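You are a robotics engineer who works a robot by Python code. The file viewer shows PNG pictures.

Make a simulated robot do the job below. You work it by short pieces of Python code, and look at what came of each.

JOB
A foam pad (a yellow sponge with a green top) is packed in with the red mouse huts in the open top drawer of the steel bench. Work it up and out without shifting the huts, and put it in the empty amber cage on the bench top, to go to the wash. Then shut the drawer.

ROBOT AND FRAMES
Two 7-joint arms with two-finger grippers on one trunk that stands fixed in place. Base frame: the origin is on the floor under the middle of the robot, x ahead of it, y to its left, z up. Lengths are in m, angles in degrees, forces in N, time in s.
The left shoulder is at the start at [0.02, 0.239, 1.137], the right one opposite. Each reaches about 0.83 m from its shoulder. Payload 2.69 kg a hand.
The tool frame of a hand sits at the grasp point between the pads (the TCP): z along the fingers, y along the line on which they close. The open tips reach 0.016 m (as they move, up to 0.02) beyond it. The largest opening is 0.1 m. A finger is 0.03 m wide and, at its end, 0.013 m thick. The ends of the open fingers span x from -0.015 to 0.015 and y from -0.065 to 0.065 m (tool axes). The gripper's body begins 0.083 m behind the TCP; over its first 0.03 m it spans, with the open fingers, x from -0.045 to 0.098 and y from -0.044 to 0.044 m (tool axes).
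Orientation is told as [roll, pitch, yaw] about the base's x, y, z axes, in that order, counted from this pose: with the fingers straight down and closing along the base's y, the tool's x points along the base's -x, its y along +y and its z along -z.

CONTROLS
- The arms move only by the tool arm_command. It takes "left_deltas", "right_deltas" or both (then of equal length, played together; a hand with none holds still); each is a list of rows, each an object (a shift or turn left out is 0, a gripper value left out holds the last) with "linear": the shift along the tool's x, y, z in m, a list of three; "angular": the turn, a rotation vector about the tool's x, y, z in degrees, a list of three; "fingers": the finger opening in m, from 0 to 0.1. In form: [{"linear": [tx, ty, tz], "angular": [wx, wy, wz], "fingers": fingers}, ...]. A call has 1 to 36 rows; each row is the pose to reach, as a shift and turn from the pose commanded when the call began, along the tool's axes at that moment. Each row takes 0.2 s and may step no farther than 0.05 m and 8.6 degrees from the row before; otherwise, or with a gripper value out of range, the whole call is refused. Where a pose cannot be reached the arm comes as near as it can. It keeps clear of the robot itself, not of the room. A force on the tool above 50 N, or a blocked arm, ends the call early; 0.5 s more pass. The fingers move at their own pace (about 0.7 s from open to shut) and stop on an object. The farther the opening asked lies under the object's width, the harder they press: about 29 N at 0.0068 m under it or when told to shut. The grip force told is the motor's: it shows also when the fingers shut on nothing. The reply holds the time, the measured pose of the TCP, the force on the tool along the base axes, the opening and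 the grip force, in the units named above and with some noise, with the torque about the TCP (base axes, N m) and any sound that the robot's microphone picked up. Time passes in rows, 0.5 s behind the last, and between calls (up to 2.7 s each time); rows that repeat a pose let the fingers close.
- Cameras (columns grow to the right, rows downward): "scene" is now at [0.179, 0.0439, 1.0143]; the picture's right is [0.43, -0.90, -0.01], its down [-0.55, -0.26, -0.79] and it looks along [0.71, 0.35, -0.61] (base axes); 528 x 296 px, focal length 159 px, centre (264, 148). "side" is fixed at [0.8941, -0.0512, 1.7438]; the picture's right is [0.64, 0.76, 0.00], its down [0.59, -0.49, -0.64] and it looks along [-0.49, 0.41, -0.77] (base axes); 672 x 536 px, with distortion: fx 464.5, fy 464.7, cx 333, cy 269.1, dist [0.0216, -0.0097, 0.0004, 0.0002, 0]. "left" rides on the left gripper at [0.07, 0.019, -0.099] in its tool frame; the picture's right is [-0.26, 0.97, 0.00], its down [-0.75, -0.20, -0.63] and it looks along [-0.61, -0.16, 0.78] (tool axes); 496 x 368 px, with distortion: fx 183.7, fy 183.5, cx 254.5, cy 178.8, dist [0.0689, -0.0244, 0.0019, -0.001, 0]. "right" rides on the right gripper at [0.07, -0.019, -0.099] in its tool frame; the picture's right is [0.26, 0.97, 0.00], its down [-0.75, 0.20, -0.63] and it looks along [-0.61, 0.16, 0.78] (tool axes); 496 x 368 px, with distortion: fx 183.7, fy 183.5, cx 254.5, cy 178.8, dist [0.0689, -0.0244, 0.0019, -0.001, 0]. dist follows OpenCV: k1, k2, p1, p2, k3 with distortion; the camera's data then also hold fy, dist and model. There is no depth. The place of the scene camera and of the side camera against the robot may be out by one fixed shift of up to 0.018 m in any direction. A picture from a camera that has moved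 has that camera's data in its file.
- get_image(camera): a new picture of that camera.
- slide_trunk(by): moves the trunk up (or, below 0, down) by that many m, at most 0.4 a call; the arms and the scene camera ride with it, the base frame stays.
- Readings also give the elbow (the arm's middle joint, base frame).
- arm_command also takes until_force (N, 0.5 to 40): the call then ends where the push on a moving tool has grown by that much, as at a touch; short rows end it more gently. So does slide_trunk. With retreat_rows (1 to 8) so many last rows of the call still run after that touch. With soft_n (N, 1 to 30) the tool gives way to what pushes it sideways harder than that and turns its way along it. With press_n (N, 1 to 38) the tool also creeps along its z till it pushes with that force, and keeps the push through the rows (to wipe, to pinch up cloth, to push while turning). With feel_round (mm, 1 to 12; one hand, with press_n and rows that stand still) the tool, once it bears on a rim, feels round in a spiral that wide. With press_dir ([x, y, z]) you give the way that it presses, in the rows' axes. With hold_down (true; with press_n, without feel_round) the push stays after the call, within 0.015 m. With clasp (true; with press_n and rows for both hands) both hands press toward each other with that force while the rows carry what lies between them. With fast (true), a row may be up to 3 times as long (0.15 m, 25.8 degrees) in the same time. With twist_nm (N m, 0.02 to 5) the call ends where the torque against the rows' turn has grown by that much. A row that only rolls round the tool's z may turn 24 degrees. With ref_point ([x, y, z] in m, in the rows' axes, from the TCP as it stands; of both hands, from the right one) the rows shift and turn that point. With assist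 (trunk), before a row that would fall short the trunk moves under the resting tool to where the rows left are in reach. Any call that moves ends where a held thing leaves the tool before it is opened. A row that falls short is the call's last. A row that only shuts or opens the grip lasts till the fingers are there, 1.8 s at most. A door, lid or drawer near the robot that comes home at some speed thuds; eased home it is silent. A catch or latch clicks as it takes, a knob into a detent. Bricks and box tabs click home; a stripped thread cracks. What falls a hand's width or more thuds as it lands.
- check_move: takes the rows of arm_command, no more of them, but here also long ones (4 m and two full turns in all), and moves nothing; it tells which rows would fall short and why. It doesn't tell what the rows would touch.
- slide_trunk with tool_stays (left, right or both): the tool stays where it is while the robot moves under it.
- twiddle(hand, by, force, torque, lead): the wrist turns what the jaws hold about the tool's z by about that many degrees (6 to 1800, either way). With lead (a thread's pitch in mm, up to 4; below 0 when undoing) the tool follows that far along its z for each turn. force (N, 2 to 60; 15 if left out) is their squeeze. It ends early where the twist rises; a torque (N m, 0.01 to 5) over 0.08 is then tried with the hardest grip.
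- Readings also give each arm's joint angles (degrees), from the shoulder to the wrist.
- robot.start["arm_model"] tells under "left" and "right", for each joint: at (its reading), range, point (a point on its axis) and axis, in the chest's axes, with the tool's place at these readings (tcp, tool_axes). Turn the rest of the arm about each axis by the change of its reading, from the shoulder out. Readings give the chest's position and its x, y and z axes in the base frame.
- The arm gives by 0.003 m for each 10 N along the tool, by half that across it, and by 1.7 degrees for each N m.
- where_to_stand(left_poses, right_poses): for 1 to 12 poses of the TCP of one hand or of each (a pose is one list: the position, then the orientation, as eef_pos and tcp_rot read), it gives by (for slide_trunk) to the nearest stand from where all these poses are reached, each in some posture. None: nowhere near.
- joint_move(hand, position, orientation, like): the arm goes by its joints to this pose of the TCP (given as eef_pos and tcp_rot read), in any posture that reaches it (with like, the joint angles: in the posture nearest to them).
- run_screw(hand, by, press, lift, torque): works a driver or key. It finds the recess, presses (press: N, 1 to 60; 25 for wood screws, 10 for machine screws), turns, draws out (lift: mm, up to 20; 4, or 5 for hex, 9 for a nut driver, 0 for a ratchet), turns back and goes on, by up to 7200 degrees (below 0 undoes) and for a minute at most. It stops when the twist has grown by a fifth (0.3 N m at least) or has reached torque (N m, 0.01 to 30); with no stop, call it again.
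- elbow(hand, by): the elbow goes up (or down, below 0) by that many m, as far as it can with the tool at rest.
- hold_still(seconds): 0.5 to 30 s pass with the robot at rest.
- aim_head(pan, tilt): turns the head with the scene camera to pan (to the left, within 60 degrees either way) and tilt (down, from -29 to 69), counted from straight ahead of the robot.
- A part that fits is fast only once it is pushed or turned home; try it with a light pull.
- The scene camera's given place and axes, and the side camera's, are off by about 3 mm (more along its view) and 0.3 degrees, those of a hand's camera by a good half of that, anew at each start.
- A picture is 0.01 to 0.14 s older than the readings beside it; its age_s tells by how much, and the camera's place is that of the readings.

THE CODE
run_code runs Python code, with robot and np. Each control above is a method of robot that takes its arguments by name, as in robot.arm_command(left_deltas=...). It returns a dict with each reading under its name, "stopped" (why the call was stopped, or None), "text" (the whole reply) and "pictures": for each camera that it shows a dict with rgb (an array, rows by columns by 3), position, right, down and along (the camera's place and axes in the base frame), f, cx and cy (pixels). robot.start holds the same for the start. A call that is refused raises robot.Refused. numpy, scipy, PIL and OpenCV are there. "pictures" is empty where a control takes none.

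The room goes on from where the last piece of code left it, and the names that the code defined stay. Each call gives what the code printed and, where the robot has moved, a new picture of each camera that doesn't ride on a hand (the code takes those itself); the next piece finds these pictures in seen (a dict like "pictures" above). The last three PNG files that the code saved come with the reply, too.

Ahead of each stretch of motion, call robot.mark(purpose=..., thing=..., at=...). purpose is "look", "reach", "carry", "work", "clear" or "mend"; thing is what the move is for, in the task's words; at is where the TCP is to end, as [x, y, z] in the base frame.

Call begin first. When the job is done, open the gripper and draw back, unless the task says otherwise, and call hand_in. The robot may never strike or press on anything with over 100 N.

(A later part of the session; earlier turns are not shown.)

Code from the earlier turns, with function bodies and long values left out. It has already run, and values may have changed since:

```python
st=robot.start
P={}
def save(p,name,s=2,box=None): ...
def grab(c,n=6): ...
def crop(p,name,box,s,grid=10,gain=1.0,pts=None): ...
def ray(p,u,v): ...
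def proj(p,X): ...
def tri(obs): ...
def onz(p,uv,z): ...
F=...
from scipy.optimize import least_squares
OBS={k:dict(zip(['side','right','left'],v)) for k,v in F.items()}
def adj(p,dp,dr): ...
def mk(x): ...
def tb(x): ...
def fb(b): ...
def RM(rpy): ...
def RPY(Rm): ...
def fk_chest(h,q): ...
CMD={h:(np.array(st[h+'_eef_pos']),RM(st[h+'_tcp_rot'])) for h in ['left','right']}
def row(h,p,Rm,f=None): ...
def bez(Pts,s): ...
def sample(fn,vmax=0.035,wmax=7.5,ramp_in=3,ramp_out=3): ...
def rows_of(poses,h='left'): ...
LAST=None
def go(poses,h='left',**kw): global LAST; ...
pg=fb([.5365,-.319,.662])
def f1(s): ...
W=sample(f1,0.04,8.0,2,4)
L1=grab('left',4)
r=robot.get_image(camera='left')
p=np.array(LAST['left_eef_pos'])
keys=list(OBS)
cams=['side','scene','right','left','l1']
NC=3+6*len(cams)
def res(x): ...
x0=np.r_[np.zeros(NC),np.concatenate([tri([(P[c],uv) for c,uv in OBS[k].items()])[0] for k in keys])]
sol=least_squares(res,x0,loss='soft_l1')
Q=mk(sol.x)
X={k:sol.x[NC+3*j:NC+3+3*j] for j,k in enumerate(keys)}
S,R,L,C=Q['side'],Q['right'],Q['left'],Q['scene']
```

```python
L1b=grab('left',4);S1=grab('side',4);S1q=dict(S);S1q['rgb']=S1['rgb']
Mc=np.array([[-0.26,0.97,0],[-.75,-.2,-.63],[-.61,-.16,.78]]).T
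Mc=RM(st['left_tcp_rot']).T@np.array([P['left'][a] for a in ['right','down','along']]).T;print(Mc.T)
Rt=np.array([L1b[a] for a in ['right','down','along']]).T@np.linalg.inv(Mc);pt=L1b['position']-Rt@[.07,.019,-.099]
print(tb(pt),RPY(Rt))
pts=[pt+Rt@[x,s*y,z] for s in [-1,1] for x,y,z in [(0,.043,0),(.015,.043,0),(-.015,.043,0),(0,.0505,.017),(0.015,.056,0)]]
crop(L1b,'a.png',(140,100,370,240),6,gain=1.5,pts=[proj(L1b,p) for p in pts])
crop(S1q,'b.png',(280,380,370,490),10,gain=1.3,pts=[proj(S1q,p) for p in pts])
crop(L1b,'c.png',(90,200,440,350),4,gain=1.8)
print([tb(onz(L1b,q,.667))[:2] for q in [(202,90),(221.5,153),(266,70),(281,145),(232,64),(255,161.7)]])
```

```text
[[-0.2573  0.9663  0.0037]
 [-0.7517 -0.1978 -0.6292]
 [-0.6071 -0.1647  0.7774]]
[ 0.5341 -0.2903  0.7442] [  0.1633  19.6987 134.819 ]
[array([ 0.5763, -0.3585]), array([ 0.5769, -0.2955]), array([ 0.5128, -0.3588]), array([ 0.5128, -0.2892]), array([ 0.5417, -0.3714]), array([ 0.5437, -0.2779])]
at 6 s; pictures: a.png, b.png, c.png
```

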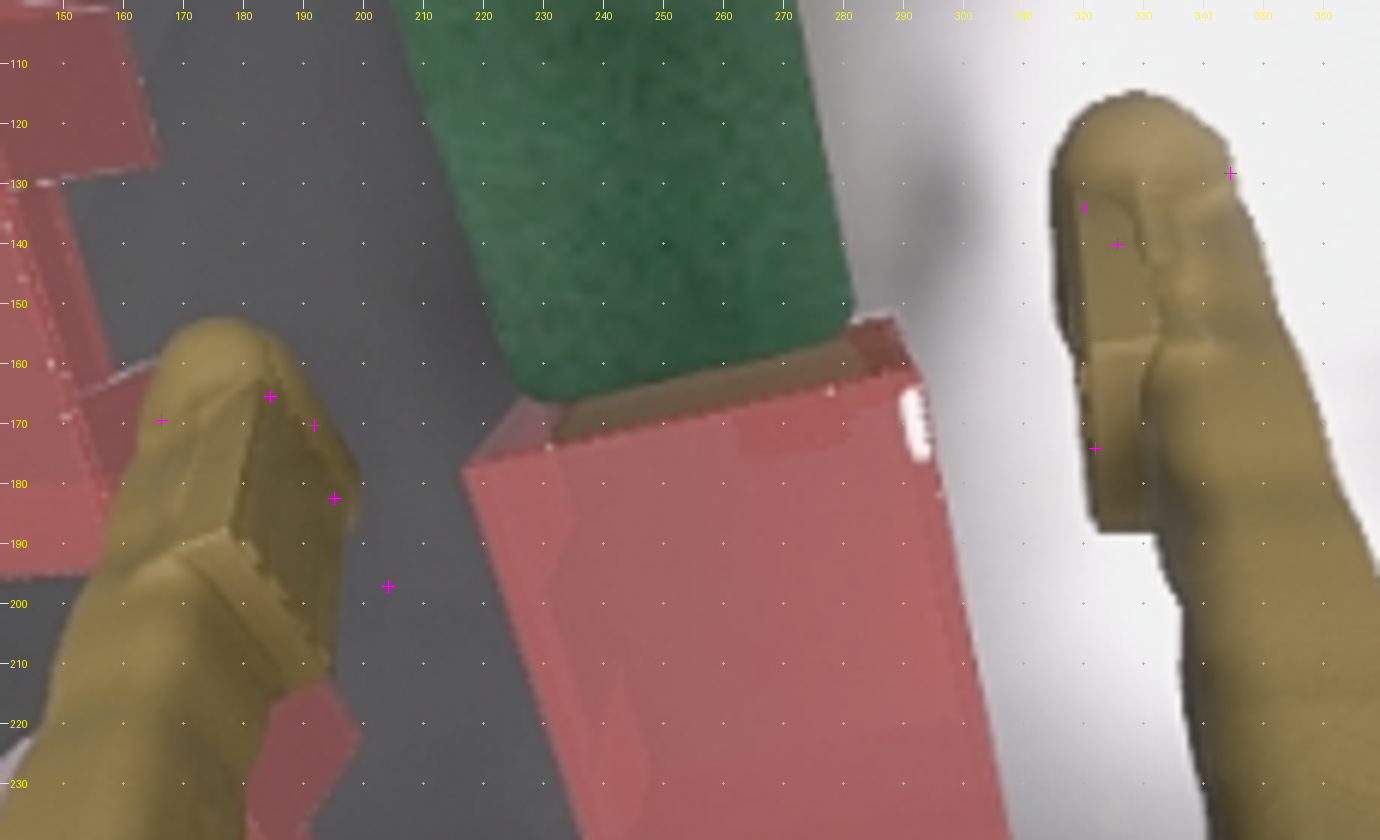

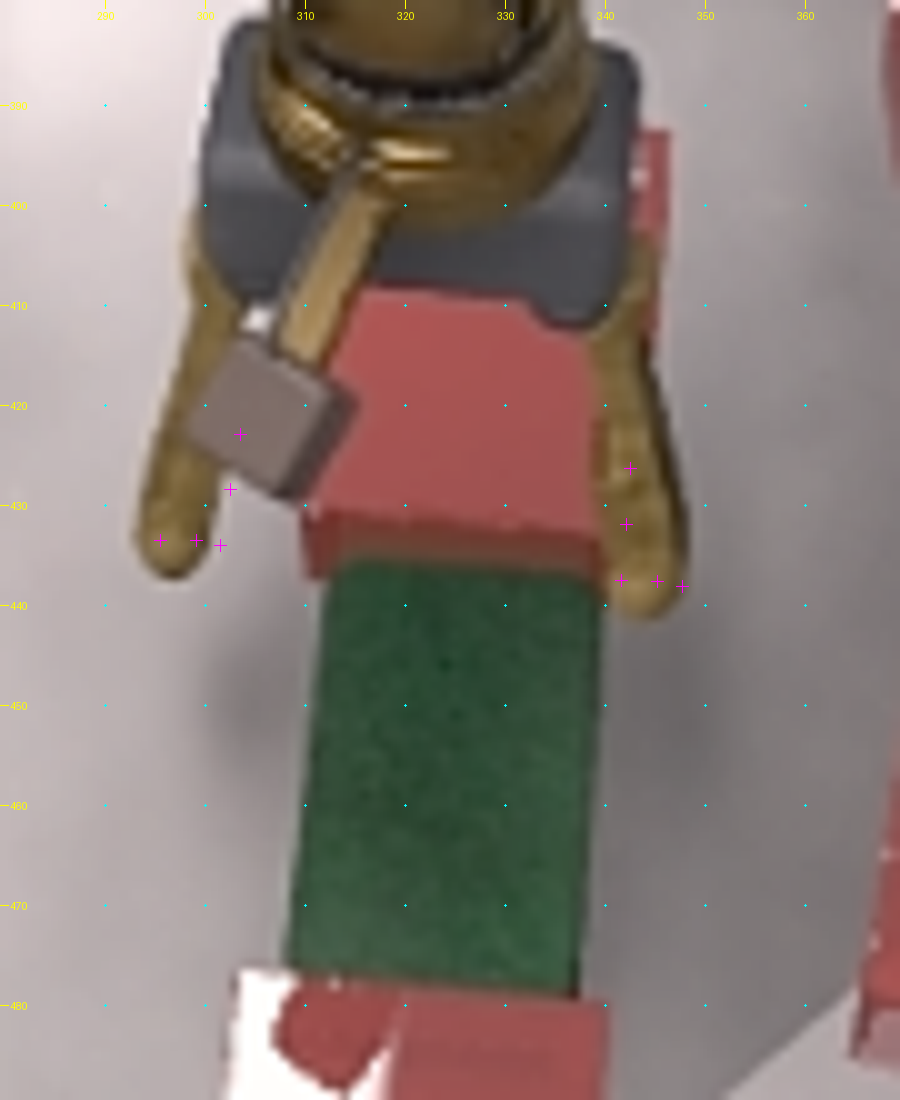

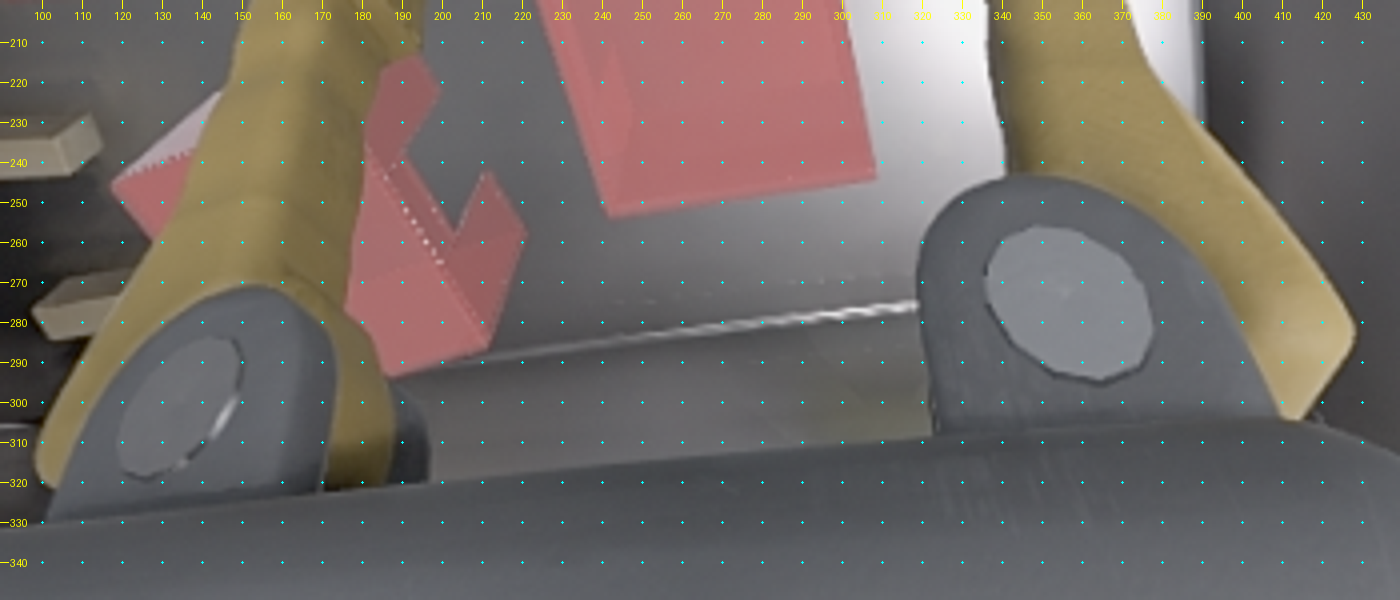

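```python
p0,Q0=CMD['left']
pg=p0+fb([.009,-.032,-.0825])
def f2(s): return (bez([p0,p0+fb([.009,-.012,-.03]),pg+fb([0,.010,.028]),pg],s),Q0,0.086)
W=sample(f2,0.012,8,1,2);print(len(W),robot.check_move(left_deltas=rows_of(W))['text'])
robot.mark(purpose='reach',thing='foam pad',at=[float(a) for a in pg])
r=go(W,until_force=5)
L2=grab('left',3);save(L2,'l.png',2.5)
S2=grab('side',3);crop(S2,'b.png',(280,390,370,500),9,gain=1.3)
```

```text
9 every row is in reach
time: 9.9
left_eef_pos: [0.612, 0.1558, 0.6608]
left_tcp_rot: [0.5, 19.8, 135.2]
left_wrist_force: [0.4, 0.6, 0.3]
left_wrist_torque: [0.01, 0.02, -0.01]
left_width: 0.0859
left_grasp_force: 0.1
left_joint angles: [82.2, -12.1, -23.1, 44.5, 63.4, -33.7, 100.3]
left_elbow: [0.3308, 0.1802, 1.0703]
right_eef_pos: [0.4258, 0.0702, 1.2278]
right_tcp_rot: [-0.2, 0.2, 0.0]
right_wrist_force: [-0.2, -0.2, -0.3]
right_wrist_torque: [0.02, 0.04, 0.0]
right_width: 0.1
right_grasp_force: 0.0
right_joint angles: [151.8, -16.4, 41.3, 55.2, -7.9, -92.7, 43.0]
right_elbow: [0.1815, -0.1317, 1.3943]
left joints allow a turn about the tool's z of: [300.0, -60.0]
trunk travel left (down, up): [-0.364, 0.326]
chest position: [0.0197, -0.0001, 1.1371]
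chest axes: [[0.9998, 0.0, -0.0174], [0.0, 1.0, -0.0001], [0.0174, 0.0001, 0.9998]]
head pan, tilt: [25.6, 36.7]
bench [ 0.5429 -0.3226  0.6608] aim [ 0.5455 -0.3219  0.6594] [  0.  20. 135.]
at 10 s; pictures: scene, side, l.png, b.png
```

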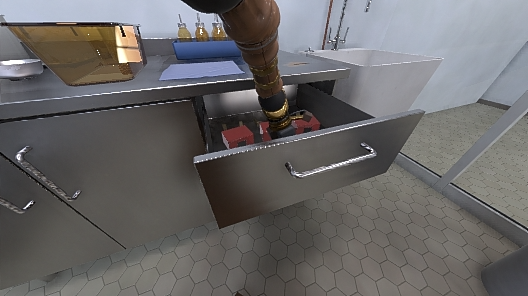

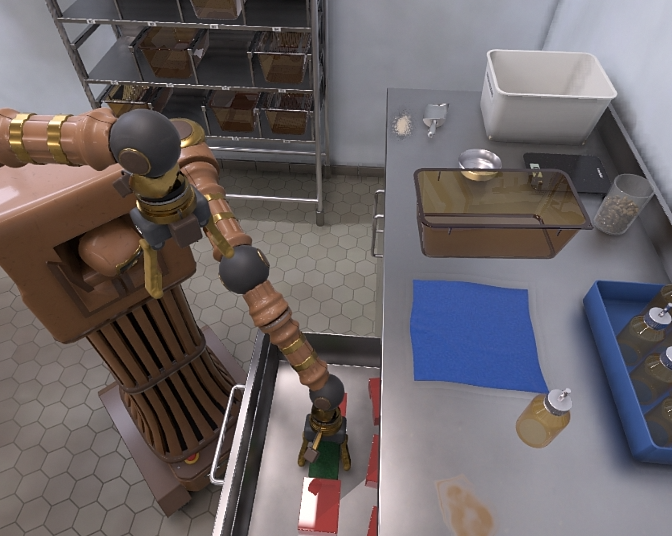

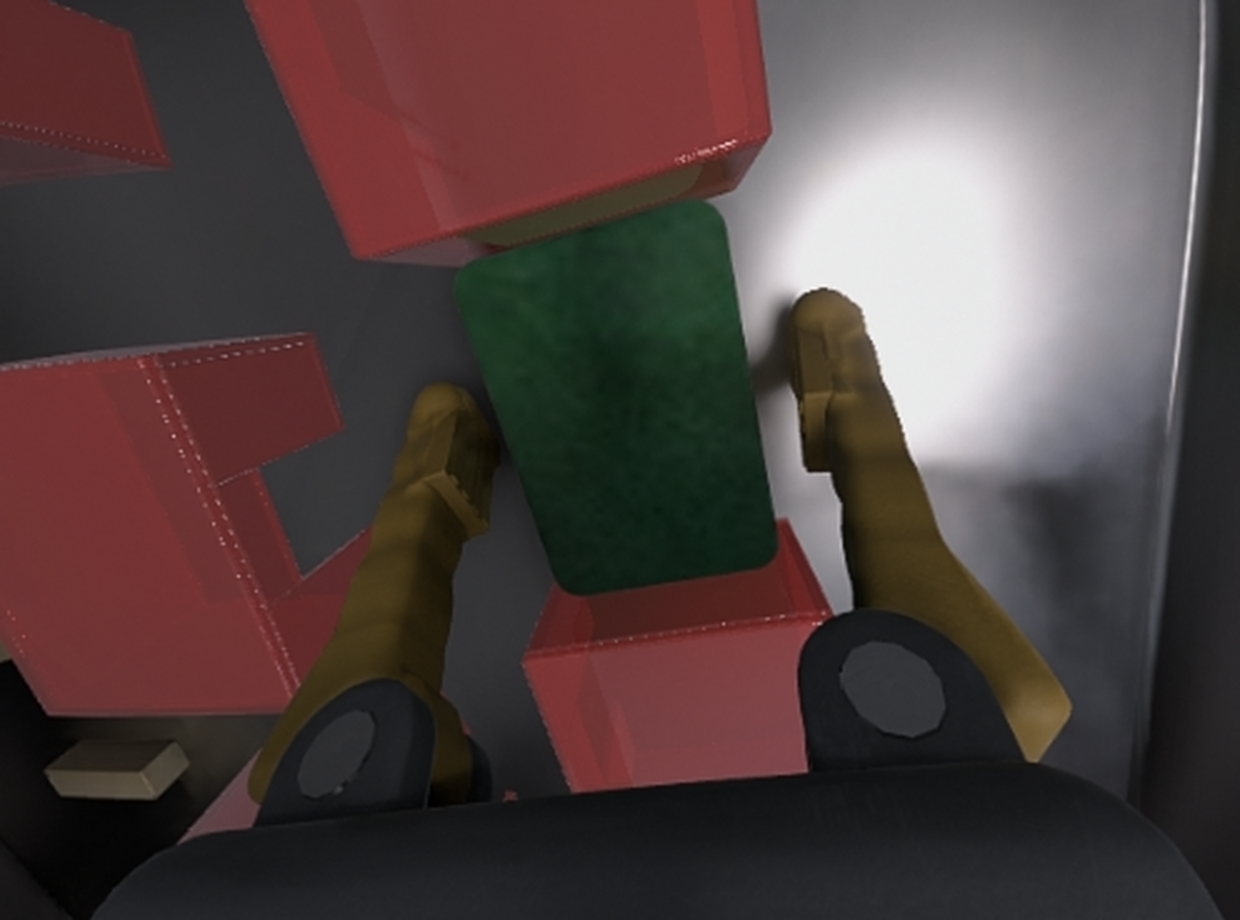

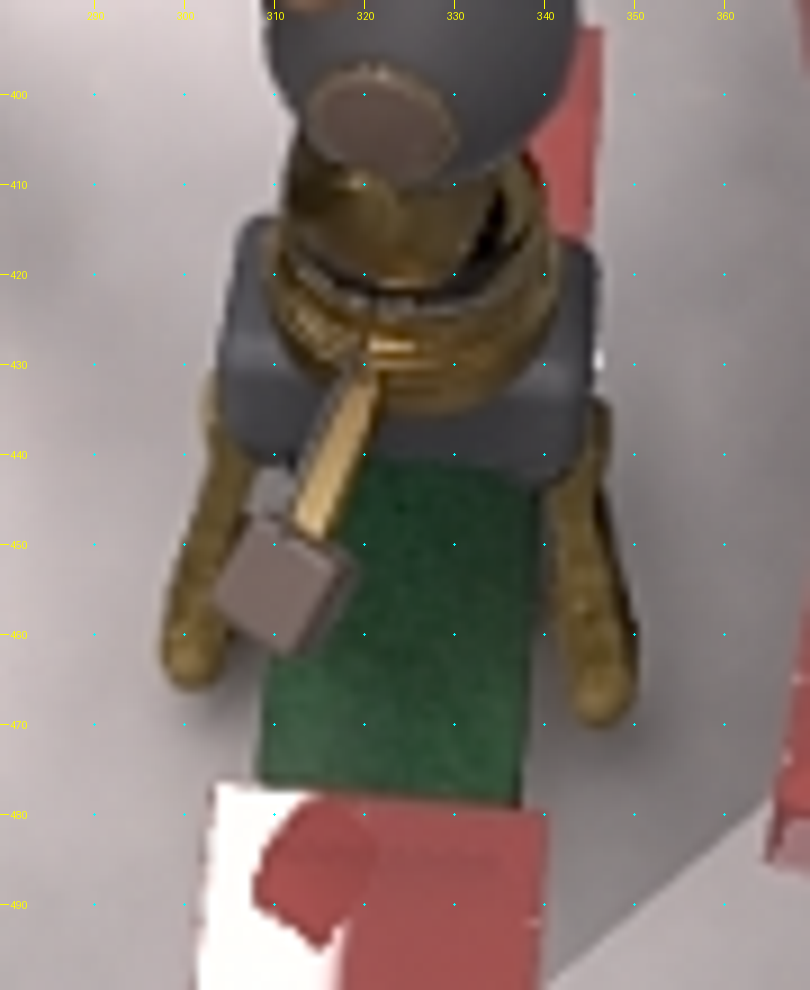

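```python
p0,Q0=CMD['left']
r=go([(p0,Q0,f) for f in [0.076,0.067,0.058]])
L3=grab('left',3);save(L3,'l.png',2.5)
```

```text
time: 11.4
left_eef_pos: [0.6123, 0.1559, 0.661]
left_tcp_rot: [0.4, 19.9, 135.3]
left_wrist_force: [0.7, 0.1, 0.8]
left_mean force: [0.08, -0.06, 0.01]
left_wrist_torque: [-0.01, -0.01, 0.0]
left_width: 0.0589
left_grasp_force: 2.1
left_joint angles: [82.2, -12.0, -23.0, 44.4, 63.5, -33.7, 100.2]
left_elbow: [0.3296, 0.1854, 1.0657]
right_eef_pos: [0.4258, 0.0701, 1.2278]
right_tcp_rot: [-0.2, 0.2, 0.0]
right_wrist_force: [-0.4, 0.0, 0.1]
right_mean force: [0.02, -0.08, 0.06]
right_wrist_torque: [0.03, -0.02, 0.03]
right_width: 0.1
right_grasp_force: 0.2
right_joint angles: [151.8, -16.4, 41.3, 55.2, -7.9, -92.7, 43.0]
right_elbow: [0.1815, -0.1317, 1.3943]
left joints allow a turn about the tool's z of: [300.0, -60.0]
trunk travel left (down, up): [-0.364, 0.326]
chest position: [0.0197, -0.0002, 1.1372]
chest axes: [[0.9998, 0.0, -0.0173], [0.0, 1.0, 0.0], [0.0173, 0.0, 0.9998]]
head pan, tilt: [25.6, 36.7]
bench [ 0.5432 -0.3227  0.661 ] aim [ 0.5455 -0.3219  0.6594] [  0.  20. 135.]
at 11 s; pictures: scene, side, l.png
```

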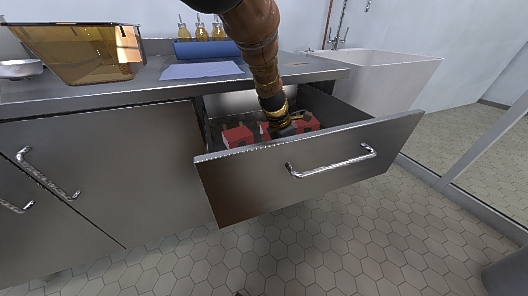

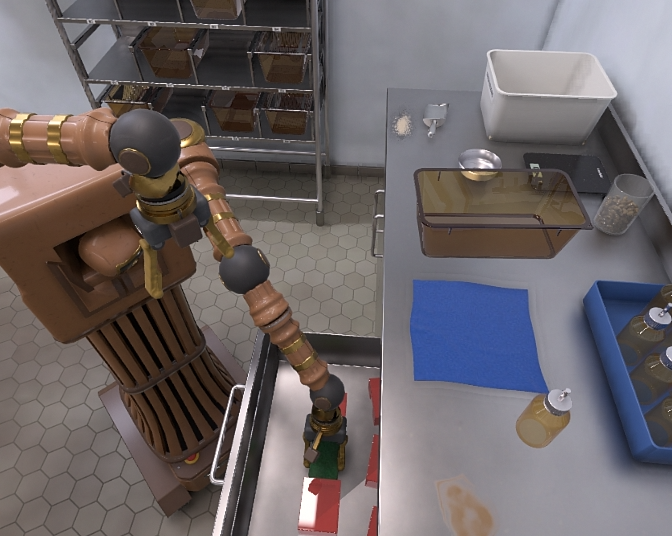

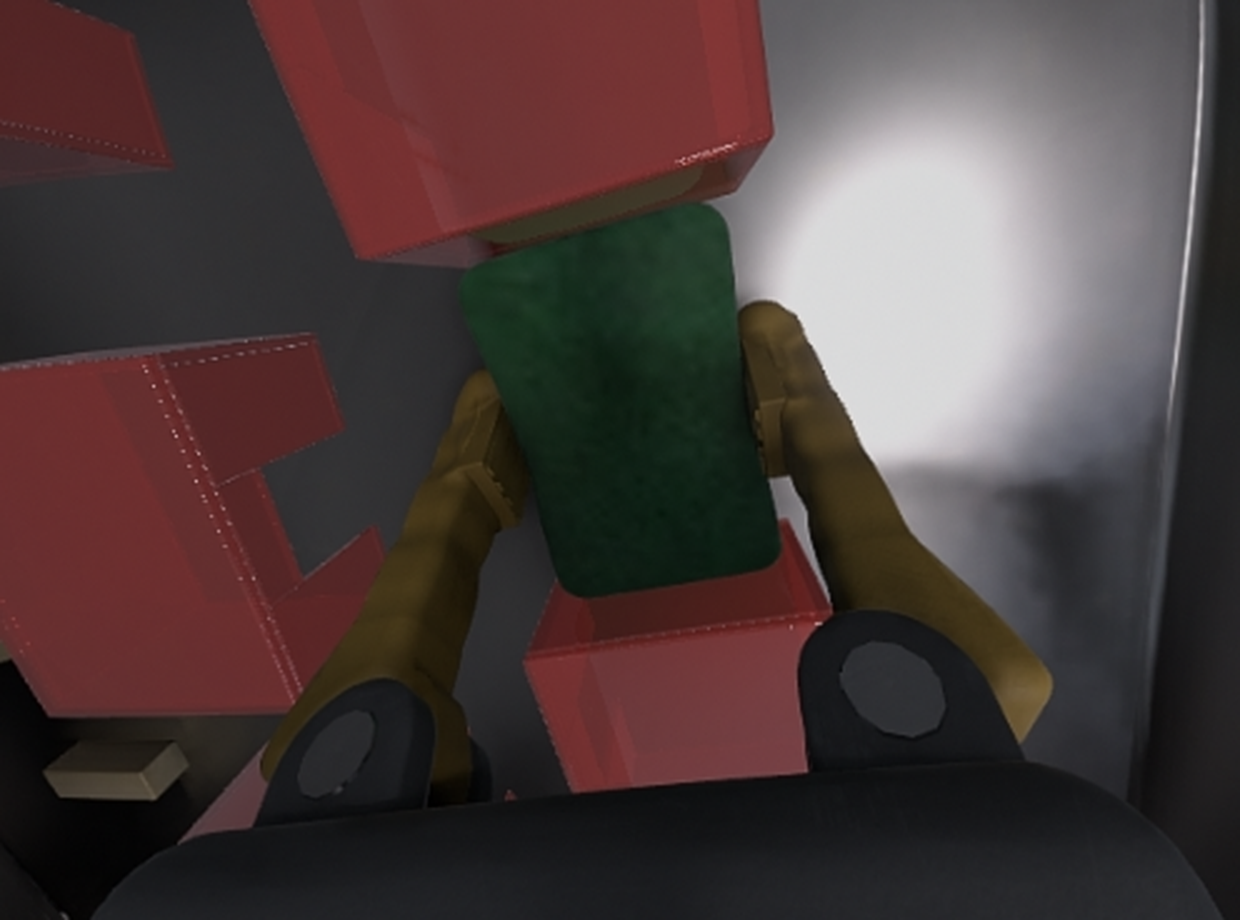

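```python
p0,Q0=CMD['left']
pl=p0+[0,0,.065]
W=[(p0,Q0,0.051)]*2+sample(lambda s:(p0+(pl-p0)*s,Q0,0.051),0.007,8,3,1)
print(len(W),robot.check_move(left_deltas=rows_of(W))['text'])
robot.mark(purpose='work',thing='foam pad, up and out from between the huts',at=[float(a) for a in pl])
r=go(W)
L4=grab('left',3);save(L4,'l.png',2.5)
S4=grab('side',3);crop(S4,'b.png',(270,380,390,536),7,gain=1.3,pts=[proj(S,X[k]) for k in F])
C4=grab('scene',3);crop(C4,'c.png',(210,80,340,170),8,gain=1.3)
```

```text
14 every row is in reach
time: 14.9
left_eef_pos: [0.6127, 0.1564, 0.7264]
left_tcp_rot: [0.3, 19.7, 135.0]
left_wrist_force: [-0.9, 0.7, 0.4]
left_wrist_torque: [0.0, -0.02, -0.01]
left_width: 0.0501
left_grasp_force: 3.9
left_joint angles: [94.5, -14.9, -21.8, 58.9, 67.5, -35.0, 94.4]
left_elbow: [0.336, 0.1668, 1.1356]
right_eef_pos: [0.4258, 0.0701, 1.2278]
right_tcp_rot: [-0.2, 0.2, 0.0]
right_wrist_force: [0.2, 0.1, -0.4]
right_wrist_torque: [-0.01, -0.01, 0.01]
right_width: 0.1
right_grasp_force: 0.1
right_joint angles: [151.8, -16.4, 41.3, 55.4, -7.9, -92.5, 43.0]
right_elbow: [0.1838, -0.1271, 1.3955]
left joints allow a turn about the tool's z of: [320.0, -70.0]
trunk travel left (down, up): [-0.364, 0.326]
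chest position: [0.0206, -0.0003, 1.1373]
chest axes: [[0.9998, 0.0, -0.0174], [0.0, 1.0, 0.0], [0.0174, 0.0, 0.9998]]
head pan, tilt: [25.6, 36.7]
bench [ 0.5438 -0.3227  0.7264] aim [ 0.5455 -0.3219  0.7244] [  0.  20. 135.]
at 15 s; pictures: scene, side, l.png, b.png, c.png
```

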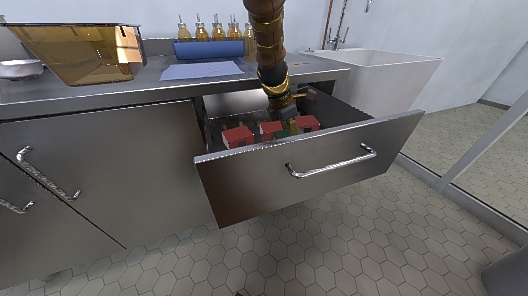

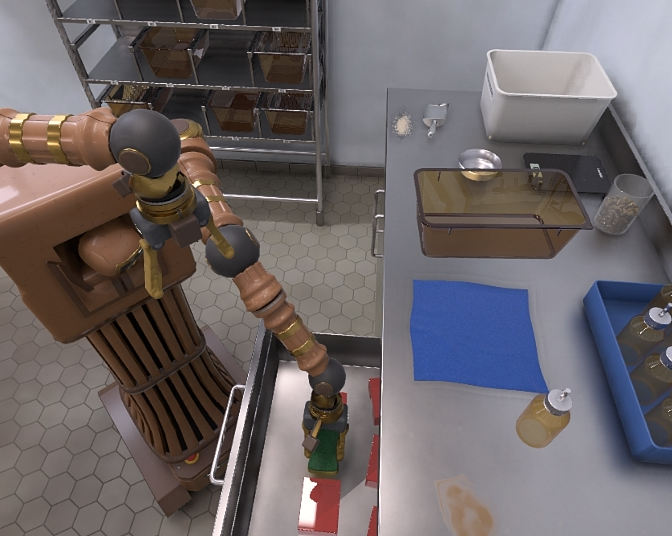

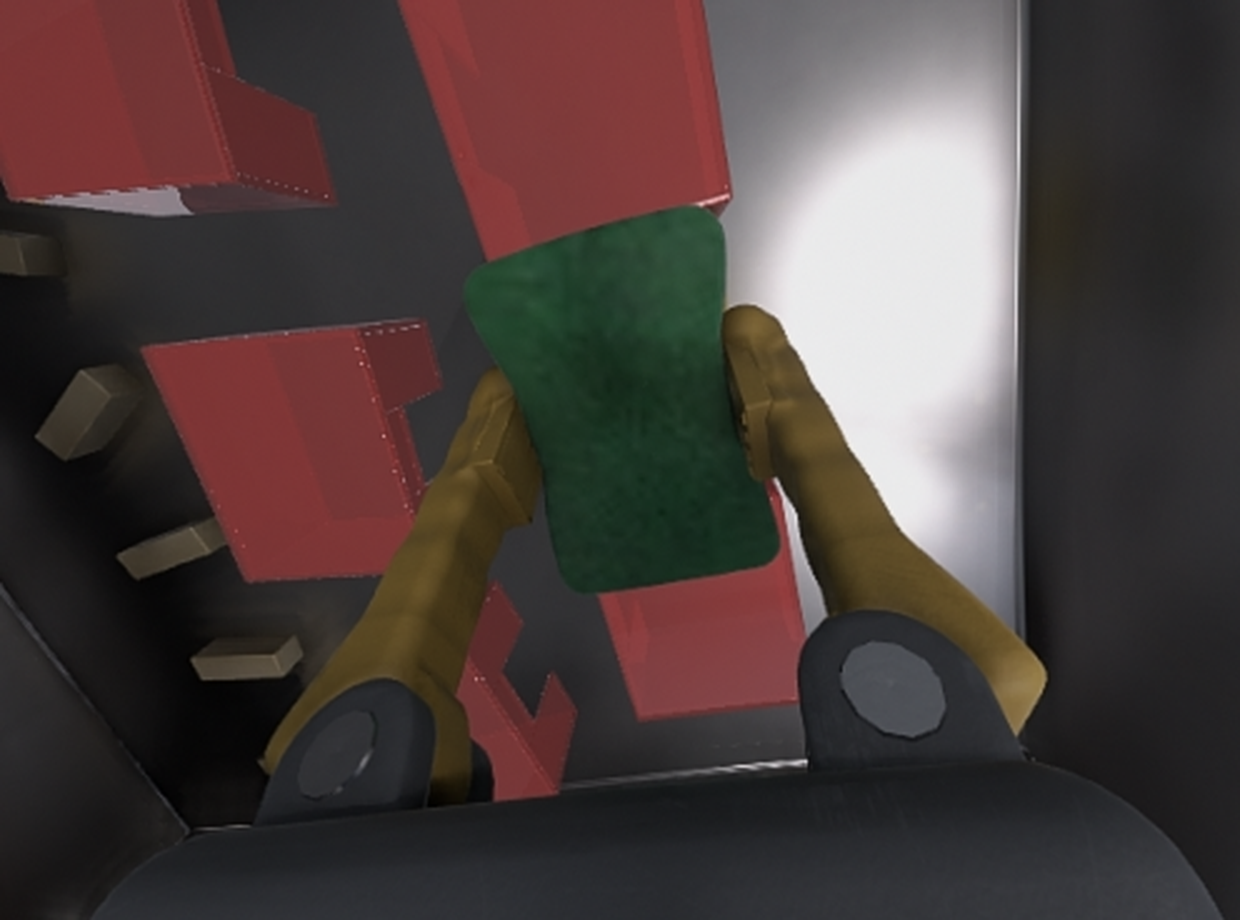

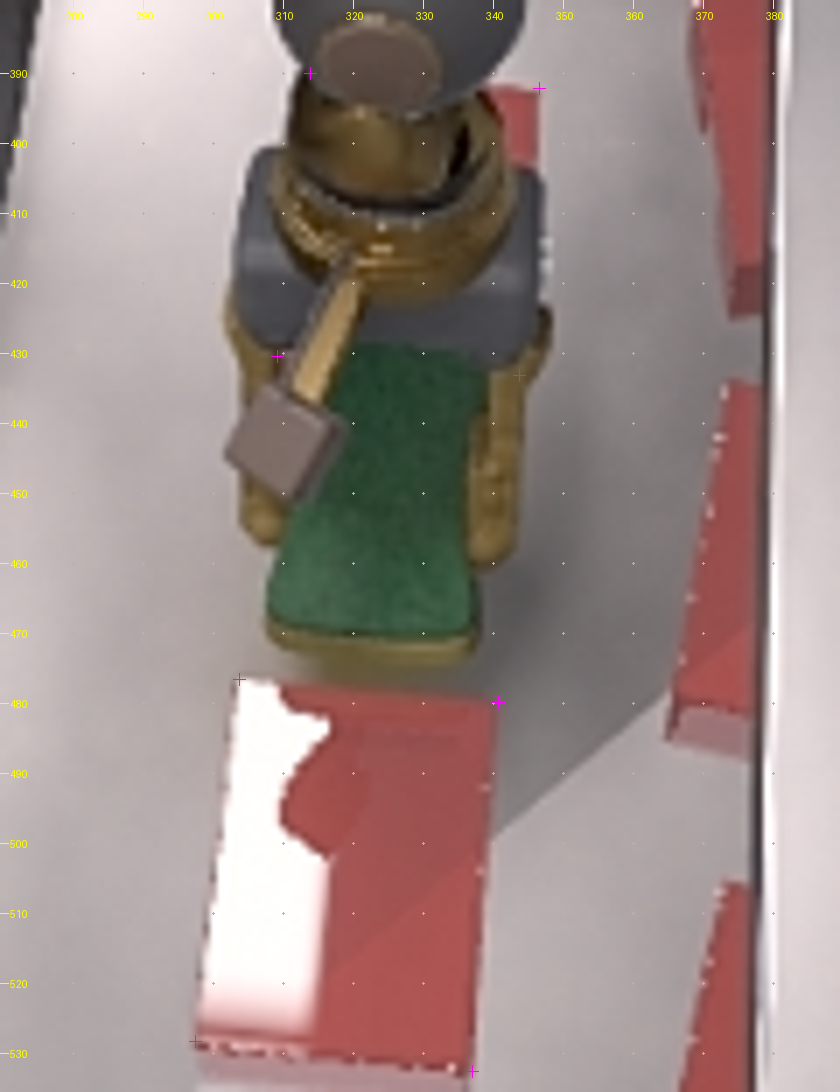

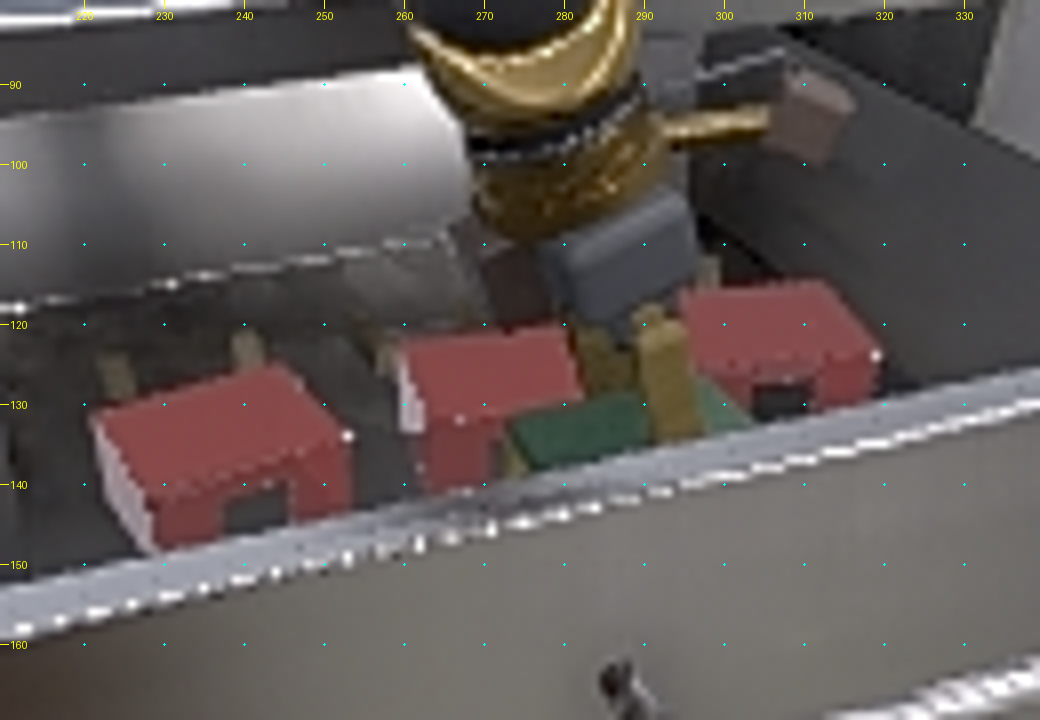

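```python
from scipy.interpolate import BSpline
def bsp(Pts,k=2):
    Pts=np.array(Pts,float);m=len(Pts);k=min(k,m-1)
    t=np.r_[np.zeros(k),np.linspace(0,1,m-k+1),np.ones(k)]
    return BSpline(t,Pts,k)
p0,Q0=CMD['left'];b0=tb(p0)
sp=bsp([list(b0)+[135],[.545,-.27,.83,135],[.55,-.14,1.02,155],[.68,.05,1.10,190],[.85,.19,1.09,215],[.865,.19,1.01,220],[.865,.19,.945,220]])
def f3(s):
    v=sp(s);return (fb(v[:3]),RM([0,20,v[3]]),0.051)
W=sample(f3,0.04,7,3,4)
print(len(W),robot.check_move(left_deltas=rows_of(W+[(fb([.865,.19,.9]),W[-1][1],.051)]))['text'])
for w in W: print(tb(w[0]),RPY(w[1]).round(1))
```

```text
27 every row is in reach
[ 0.5455 -0.3176  0.7332] [  0.  20. 135.]
[ 0.5454 -0.3087  0.7507] [  0.   20.  135.2]
[ 0.5454 -0.295   0.7768] [  0.   20.  135.6]
[ 0.5456 -0.276   0.8113] [  0.   20.  136.8]
[ 0.546  -0.2562  0.8452] [  0.   20.  138.5]
[ 0.5465 -0.2355  0.8787] [  0.   20.  140.8]
[ 0.5472 -0.2141  0.9116] [  0.   20.  143.6]
[ 0.5487 -0.1915  0.9437] [  0.   20.  147.1]
[ 0.5537 -0.1665  0.9736] [  0.   20.  151.1]
[ 0.5629 -0.1393  1.0004] [  0.   20.  155.7]
[ 0.5759 -0.1103  1.0235] [  0.   20.  160.7]
[ 0.5924 -0.0802  1.0427] [  0.   20.  166.1]
[ 0.6118 -0.0497  1.058 ] [  0.   20.  171.6]
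[ 0.6334 -0.0192  1.0702] [  0.   20.  177.2]
[0.6567 0.0108 1.0803] [   0.    20.  -177.3]
[0.6817 0.0401 1.088 ] [   0.    20.  -171.9]
[0.7085 0.0685 1.0931] [   0.    20.  -166.8]
[0.7368 0.0956 1.0954] [   0.    20.  -161.9]
[0.7666 0.1213 1.0949] [   0.    20.  -157.3]
[0.7969 0.146  1.0914] [   0.    20.  -152.7]
[0.827  0.1697 1.0829] [   0.    20.  -148.1]
[0.8533 0.1883 1.0616] [   0.    20.  -143.5]
[0.8614 0.19   1.0235] [   0.    20.  -141.2]
[0.8638 0.19   0.9922] [   0.    20.  -140.4]
[0.8647 0.19   0.9686] [   0.    20.  -140.1]
[0.865  0.19   0.9529] [   0.   20. -140.]
[0.865 0.19  0.945] [   0.   20. -140.]
at 15 s; pictures: scene, side
```

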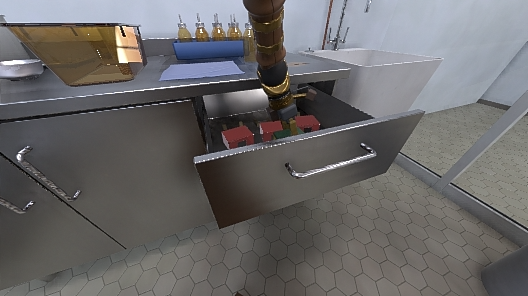

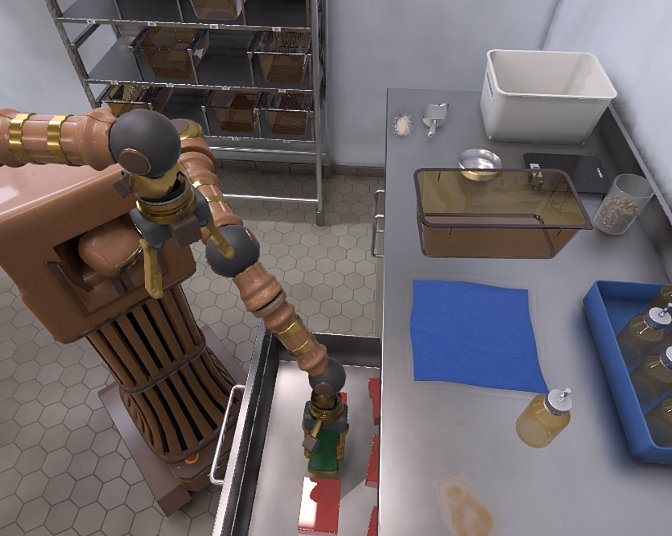

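```python
robot.mark(purpose='carry',thing='foam pad into the amber cage',at=[float(a) for a in fb([.865,.19,.912])])
r=go(W)
L5=grab('left',3);save(L5,'l.png',2.5)
S5=grab('side',3);crop(S5,'b.png',(400,110,600,280),6,gain=1.3)
C5=grab('scene',3);crop(C5,'c.png',(20,0,170,100),8,gain=1.3)
```

```text
time: 20.8
left_eef_pos: [0.4747, 0.7446, 0.9435]
left_tcp_rot: [0.1, 19.5, -140.0]
left_wrist_force: [0.4, -0.1, -0.6]
left_wrist_torque: [0.02, 0.01, 0.0]
left_width: 0.0501
left_grasp_force: 4.1
left_joint angles: [109.3, 35.2, -54.8, 42.0, 54.4, -56.8, 150.3]
left_elbow: [0.2602, 0.4482, 1.2016]
right_eef_pos: [0.4258, 0.0702, 1.2278]
right_tcp_rot: [-0.2, 0.2, 0.0]
right_wrist_force: [0.0, -0.6, 0.2]
right_wrist_torque: [-0.01, 0.0, -0.02]
right_width: 0.1
right_grasp_force: 0.0
right_joint angles: [151.8, -16.4, 41.3, 55.1, -7.9, -92.8, 43.0]
right_elbow: [0.1826, -0.1272, 1.3941]
left joints allow a turn about the tool's z of: [340.0, -20.0]
trunk travel left (down, up): [-0.364, 0.326]
chest position: [0.0201, -0.0001, 1.1357]
chest axes: [[0.9998, -0.0001, -0.0173], [0.0001, 1.0, -0.0001], [0.0173, 0.0001, 0.9998]]
head pan, tilt: [25.6, 36.7]
bench [0.8622 0.1908 0.9435] aim [0.865 0.19  0.945] [   0.   20. -140.]
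at 21 s; pictures: scene, side, l.png, b.png, c.png
```

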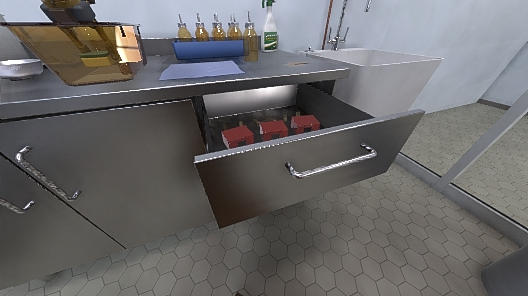

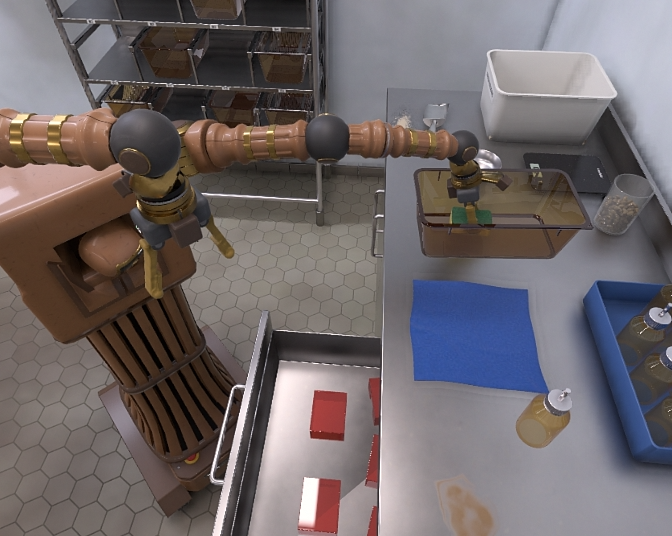

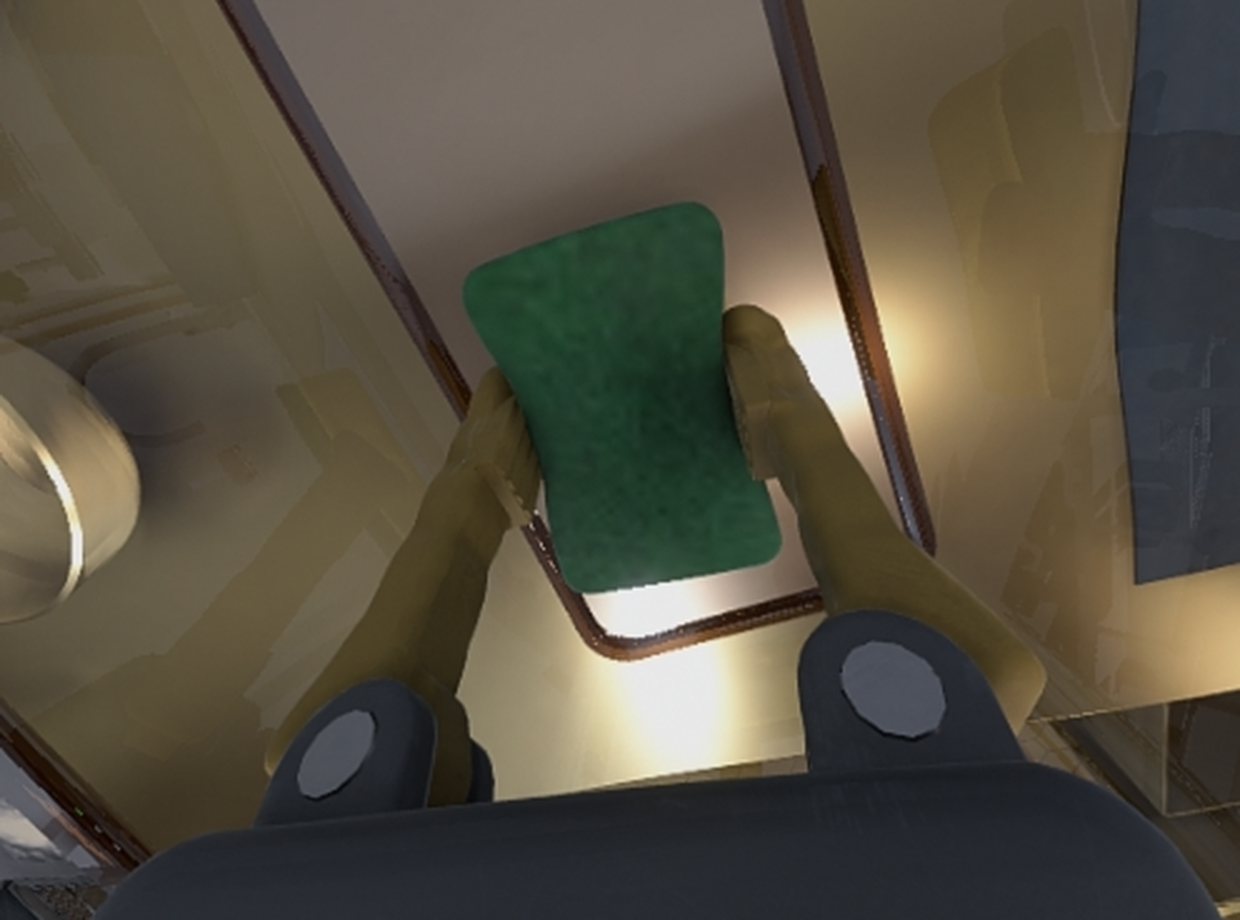

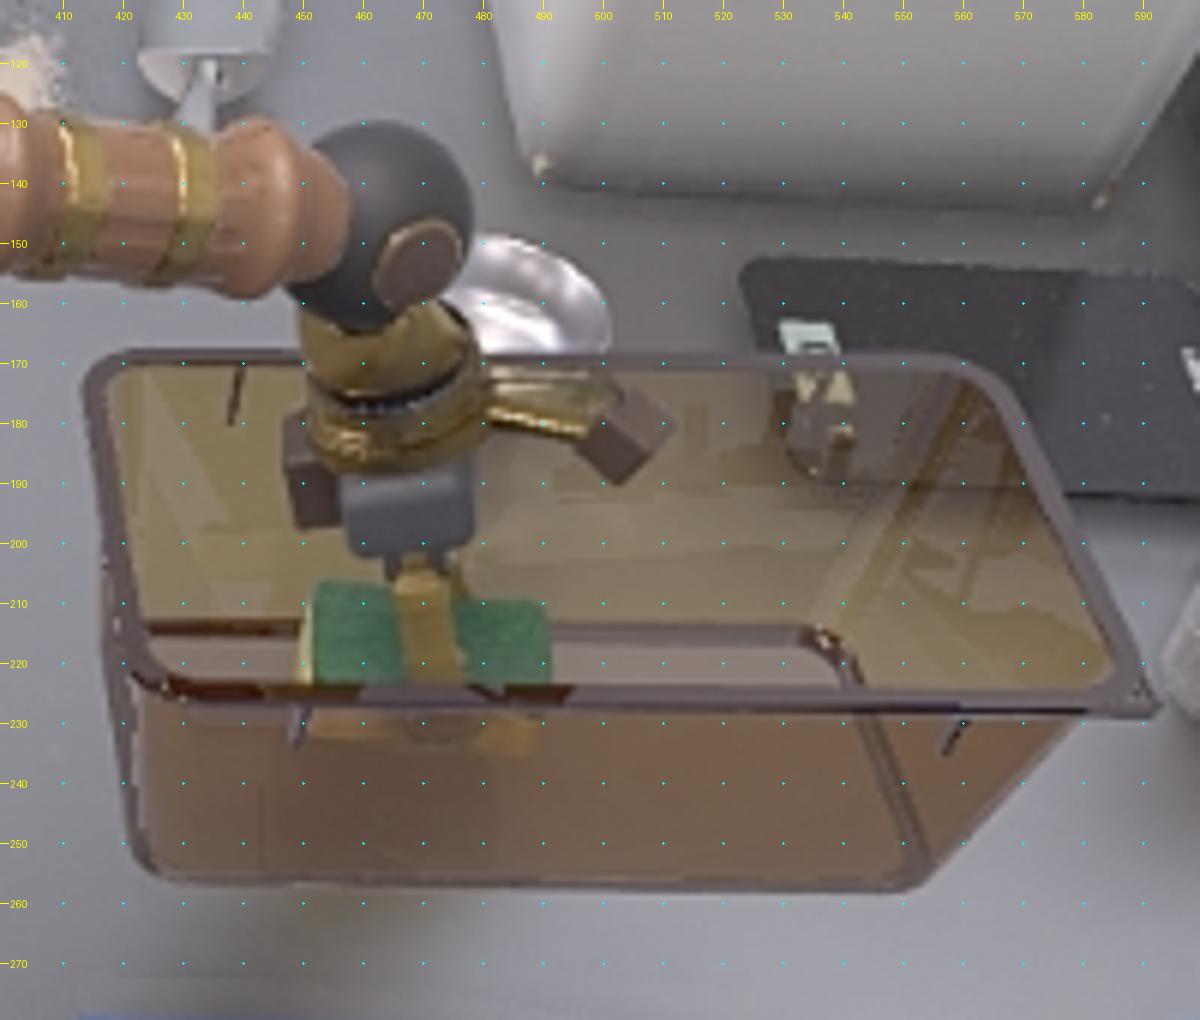

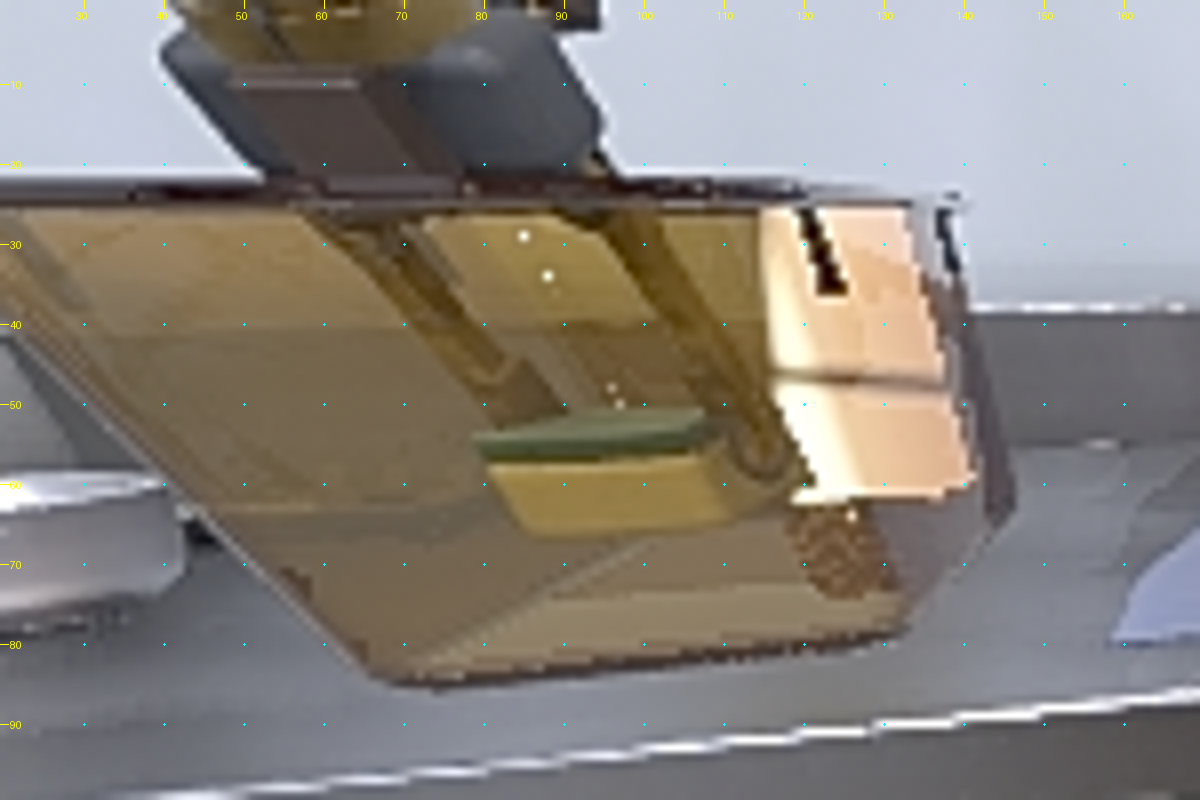

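```python
p0,Q0=CMD['left'];p1=p0+[0,0,-.034]
W=sample(lambda s:(p0+(p1-p0)*s,Q0,0.051),0.005,8,0,3)
r=go(W,until_force=2.5)
L6=grab('left',3);save(L6,'l.png',2.5)
C6=grab('scene',3);crop(C6,'c.png',(20,0,170,100),8,gain=1.3)
print([tb(onz(L6,np.array(q)/2.5,.886)) for q in [(620,660)]])
```

```text
time: 23.3
left_eef_pos: [0.4746, 0.7449, 0.9126]
left_tcp_rot: [0.1, 19.5, -140.0]
left_wrist_force: [0.3, 0.1, 1.2]
left_wrist_torque: [0.04, 0.0, 0.0]
left_width: 0.0501
left_grasp_force: 4.2
left_joint angles: [105.8, 36.0, -51.9, 41.5, 55.3, -54.2, 149.6]
left_elbow: [0.2615, 0.4473, 1.1841]
right_eef_pos: [0.4257, 0.07, 1.2279]
right_tcp_rot: [-0.2, 0.2, 0.0]
right_wrist_force: [0.8, -1.8, -0.1]
right_wrist_torque: [-0.02, -0.02, 0.02]
right_width: 0.1
right_grasp_force: 0.0
right_joint angles: [151.8, -16.4, 41.3, 55.1, -7.9, -92.8, 43.0]
right_elbow: [0.1826, -0.1272, 1.3941]
left joints allow a turn about the tool's z of: [340.0, -20.0]
trunk travel left (down, up): [-0.364, 0.326]
chest position: [0.02, -0.0002, 1.1356]
chest axes: [[0.9999, -0.0001, -0.0172], [0.0001, 1.0, 0.0], [0.0172, 0.0, 0.9999]]
head pan, tilt: [25.6, 36.7]
stopped in row 9 (left hand): the force on the tool changed by as much as was asked; the commanded pose now lies on the row's line, as far along as the tool got
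bench [0.8623 0.1911 0.9126] aim [0.865 0.19  0.911] [   0.   20. -140.]
[array([0.7627, 0.2335, 0.886 ])]
at 23 s; pictures: scene, side, l.png, c.png
```

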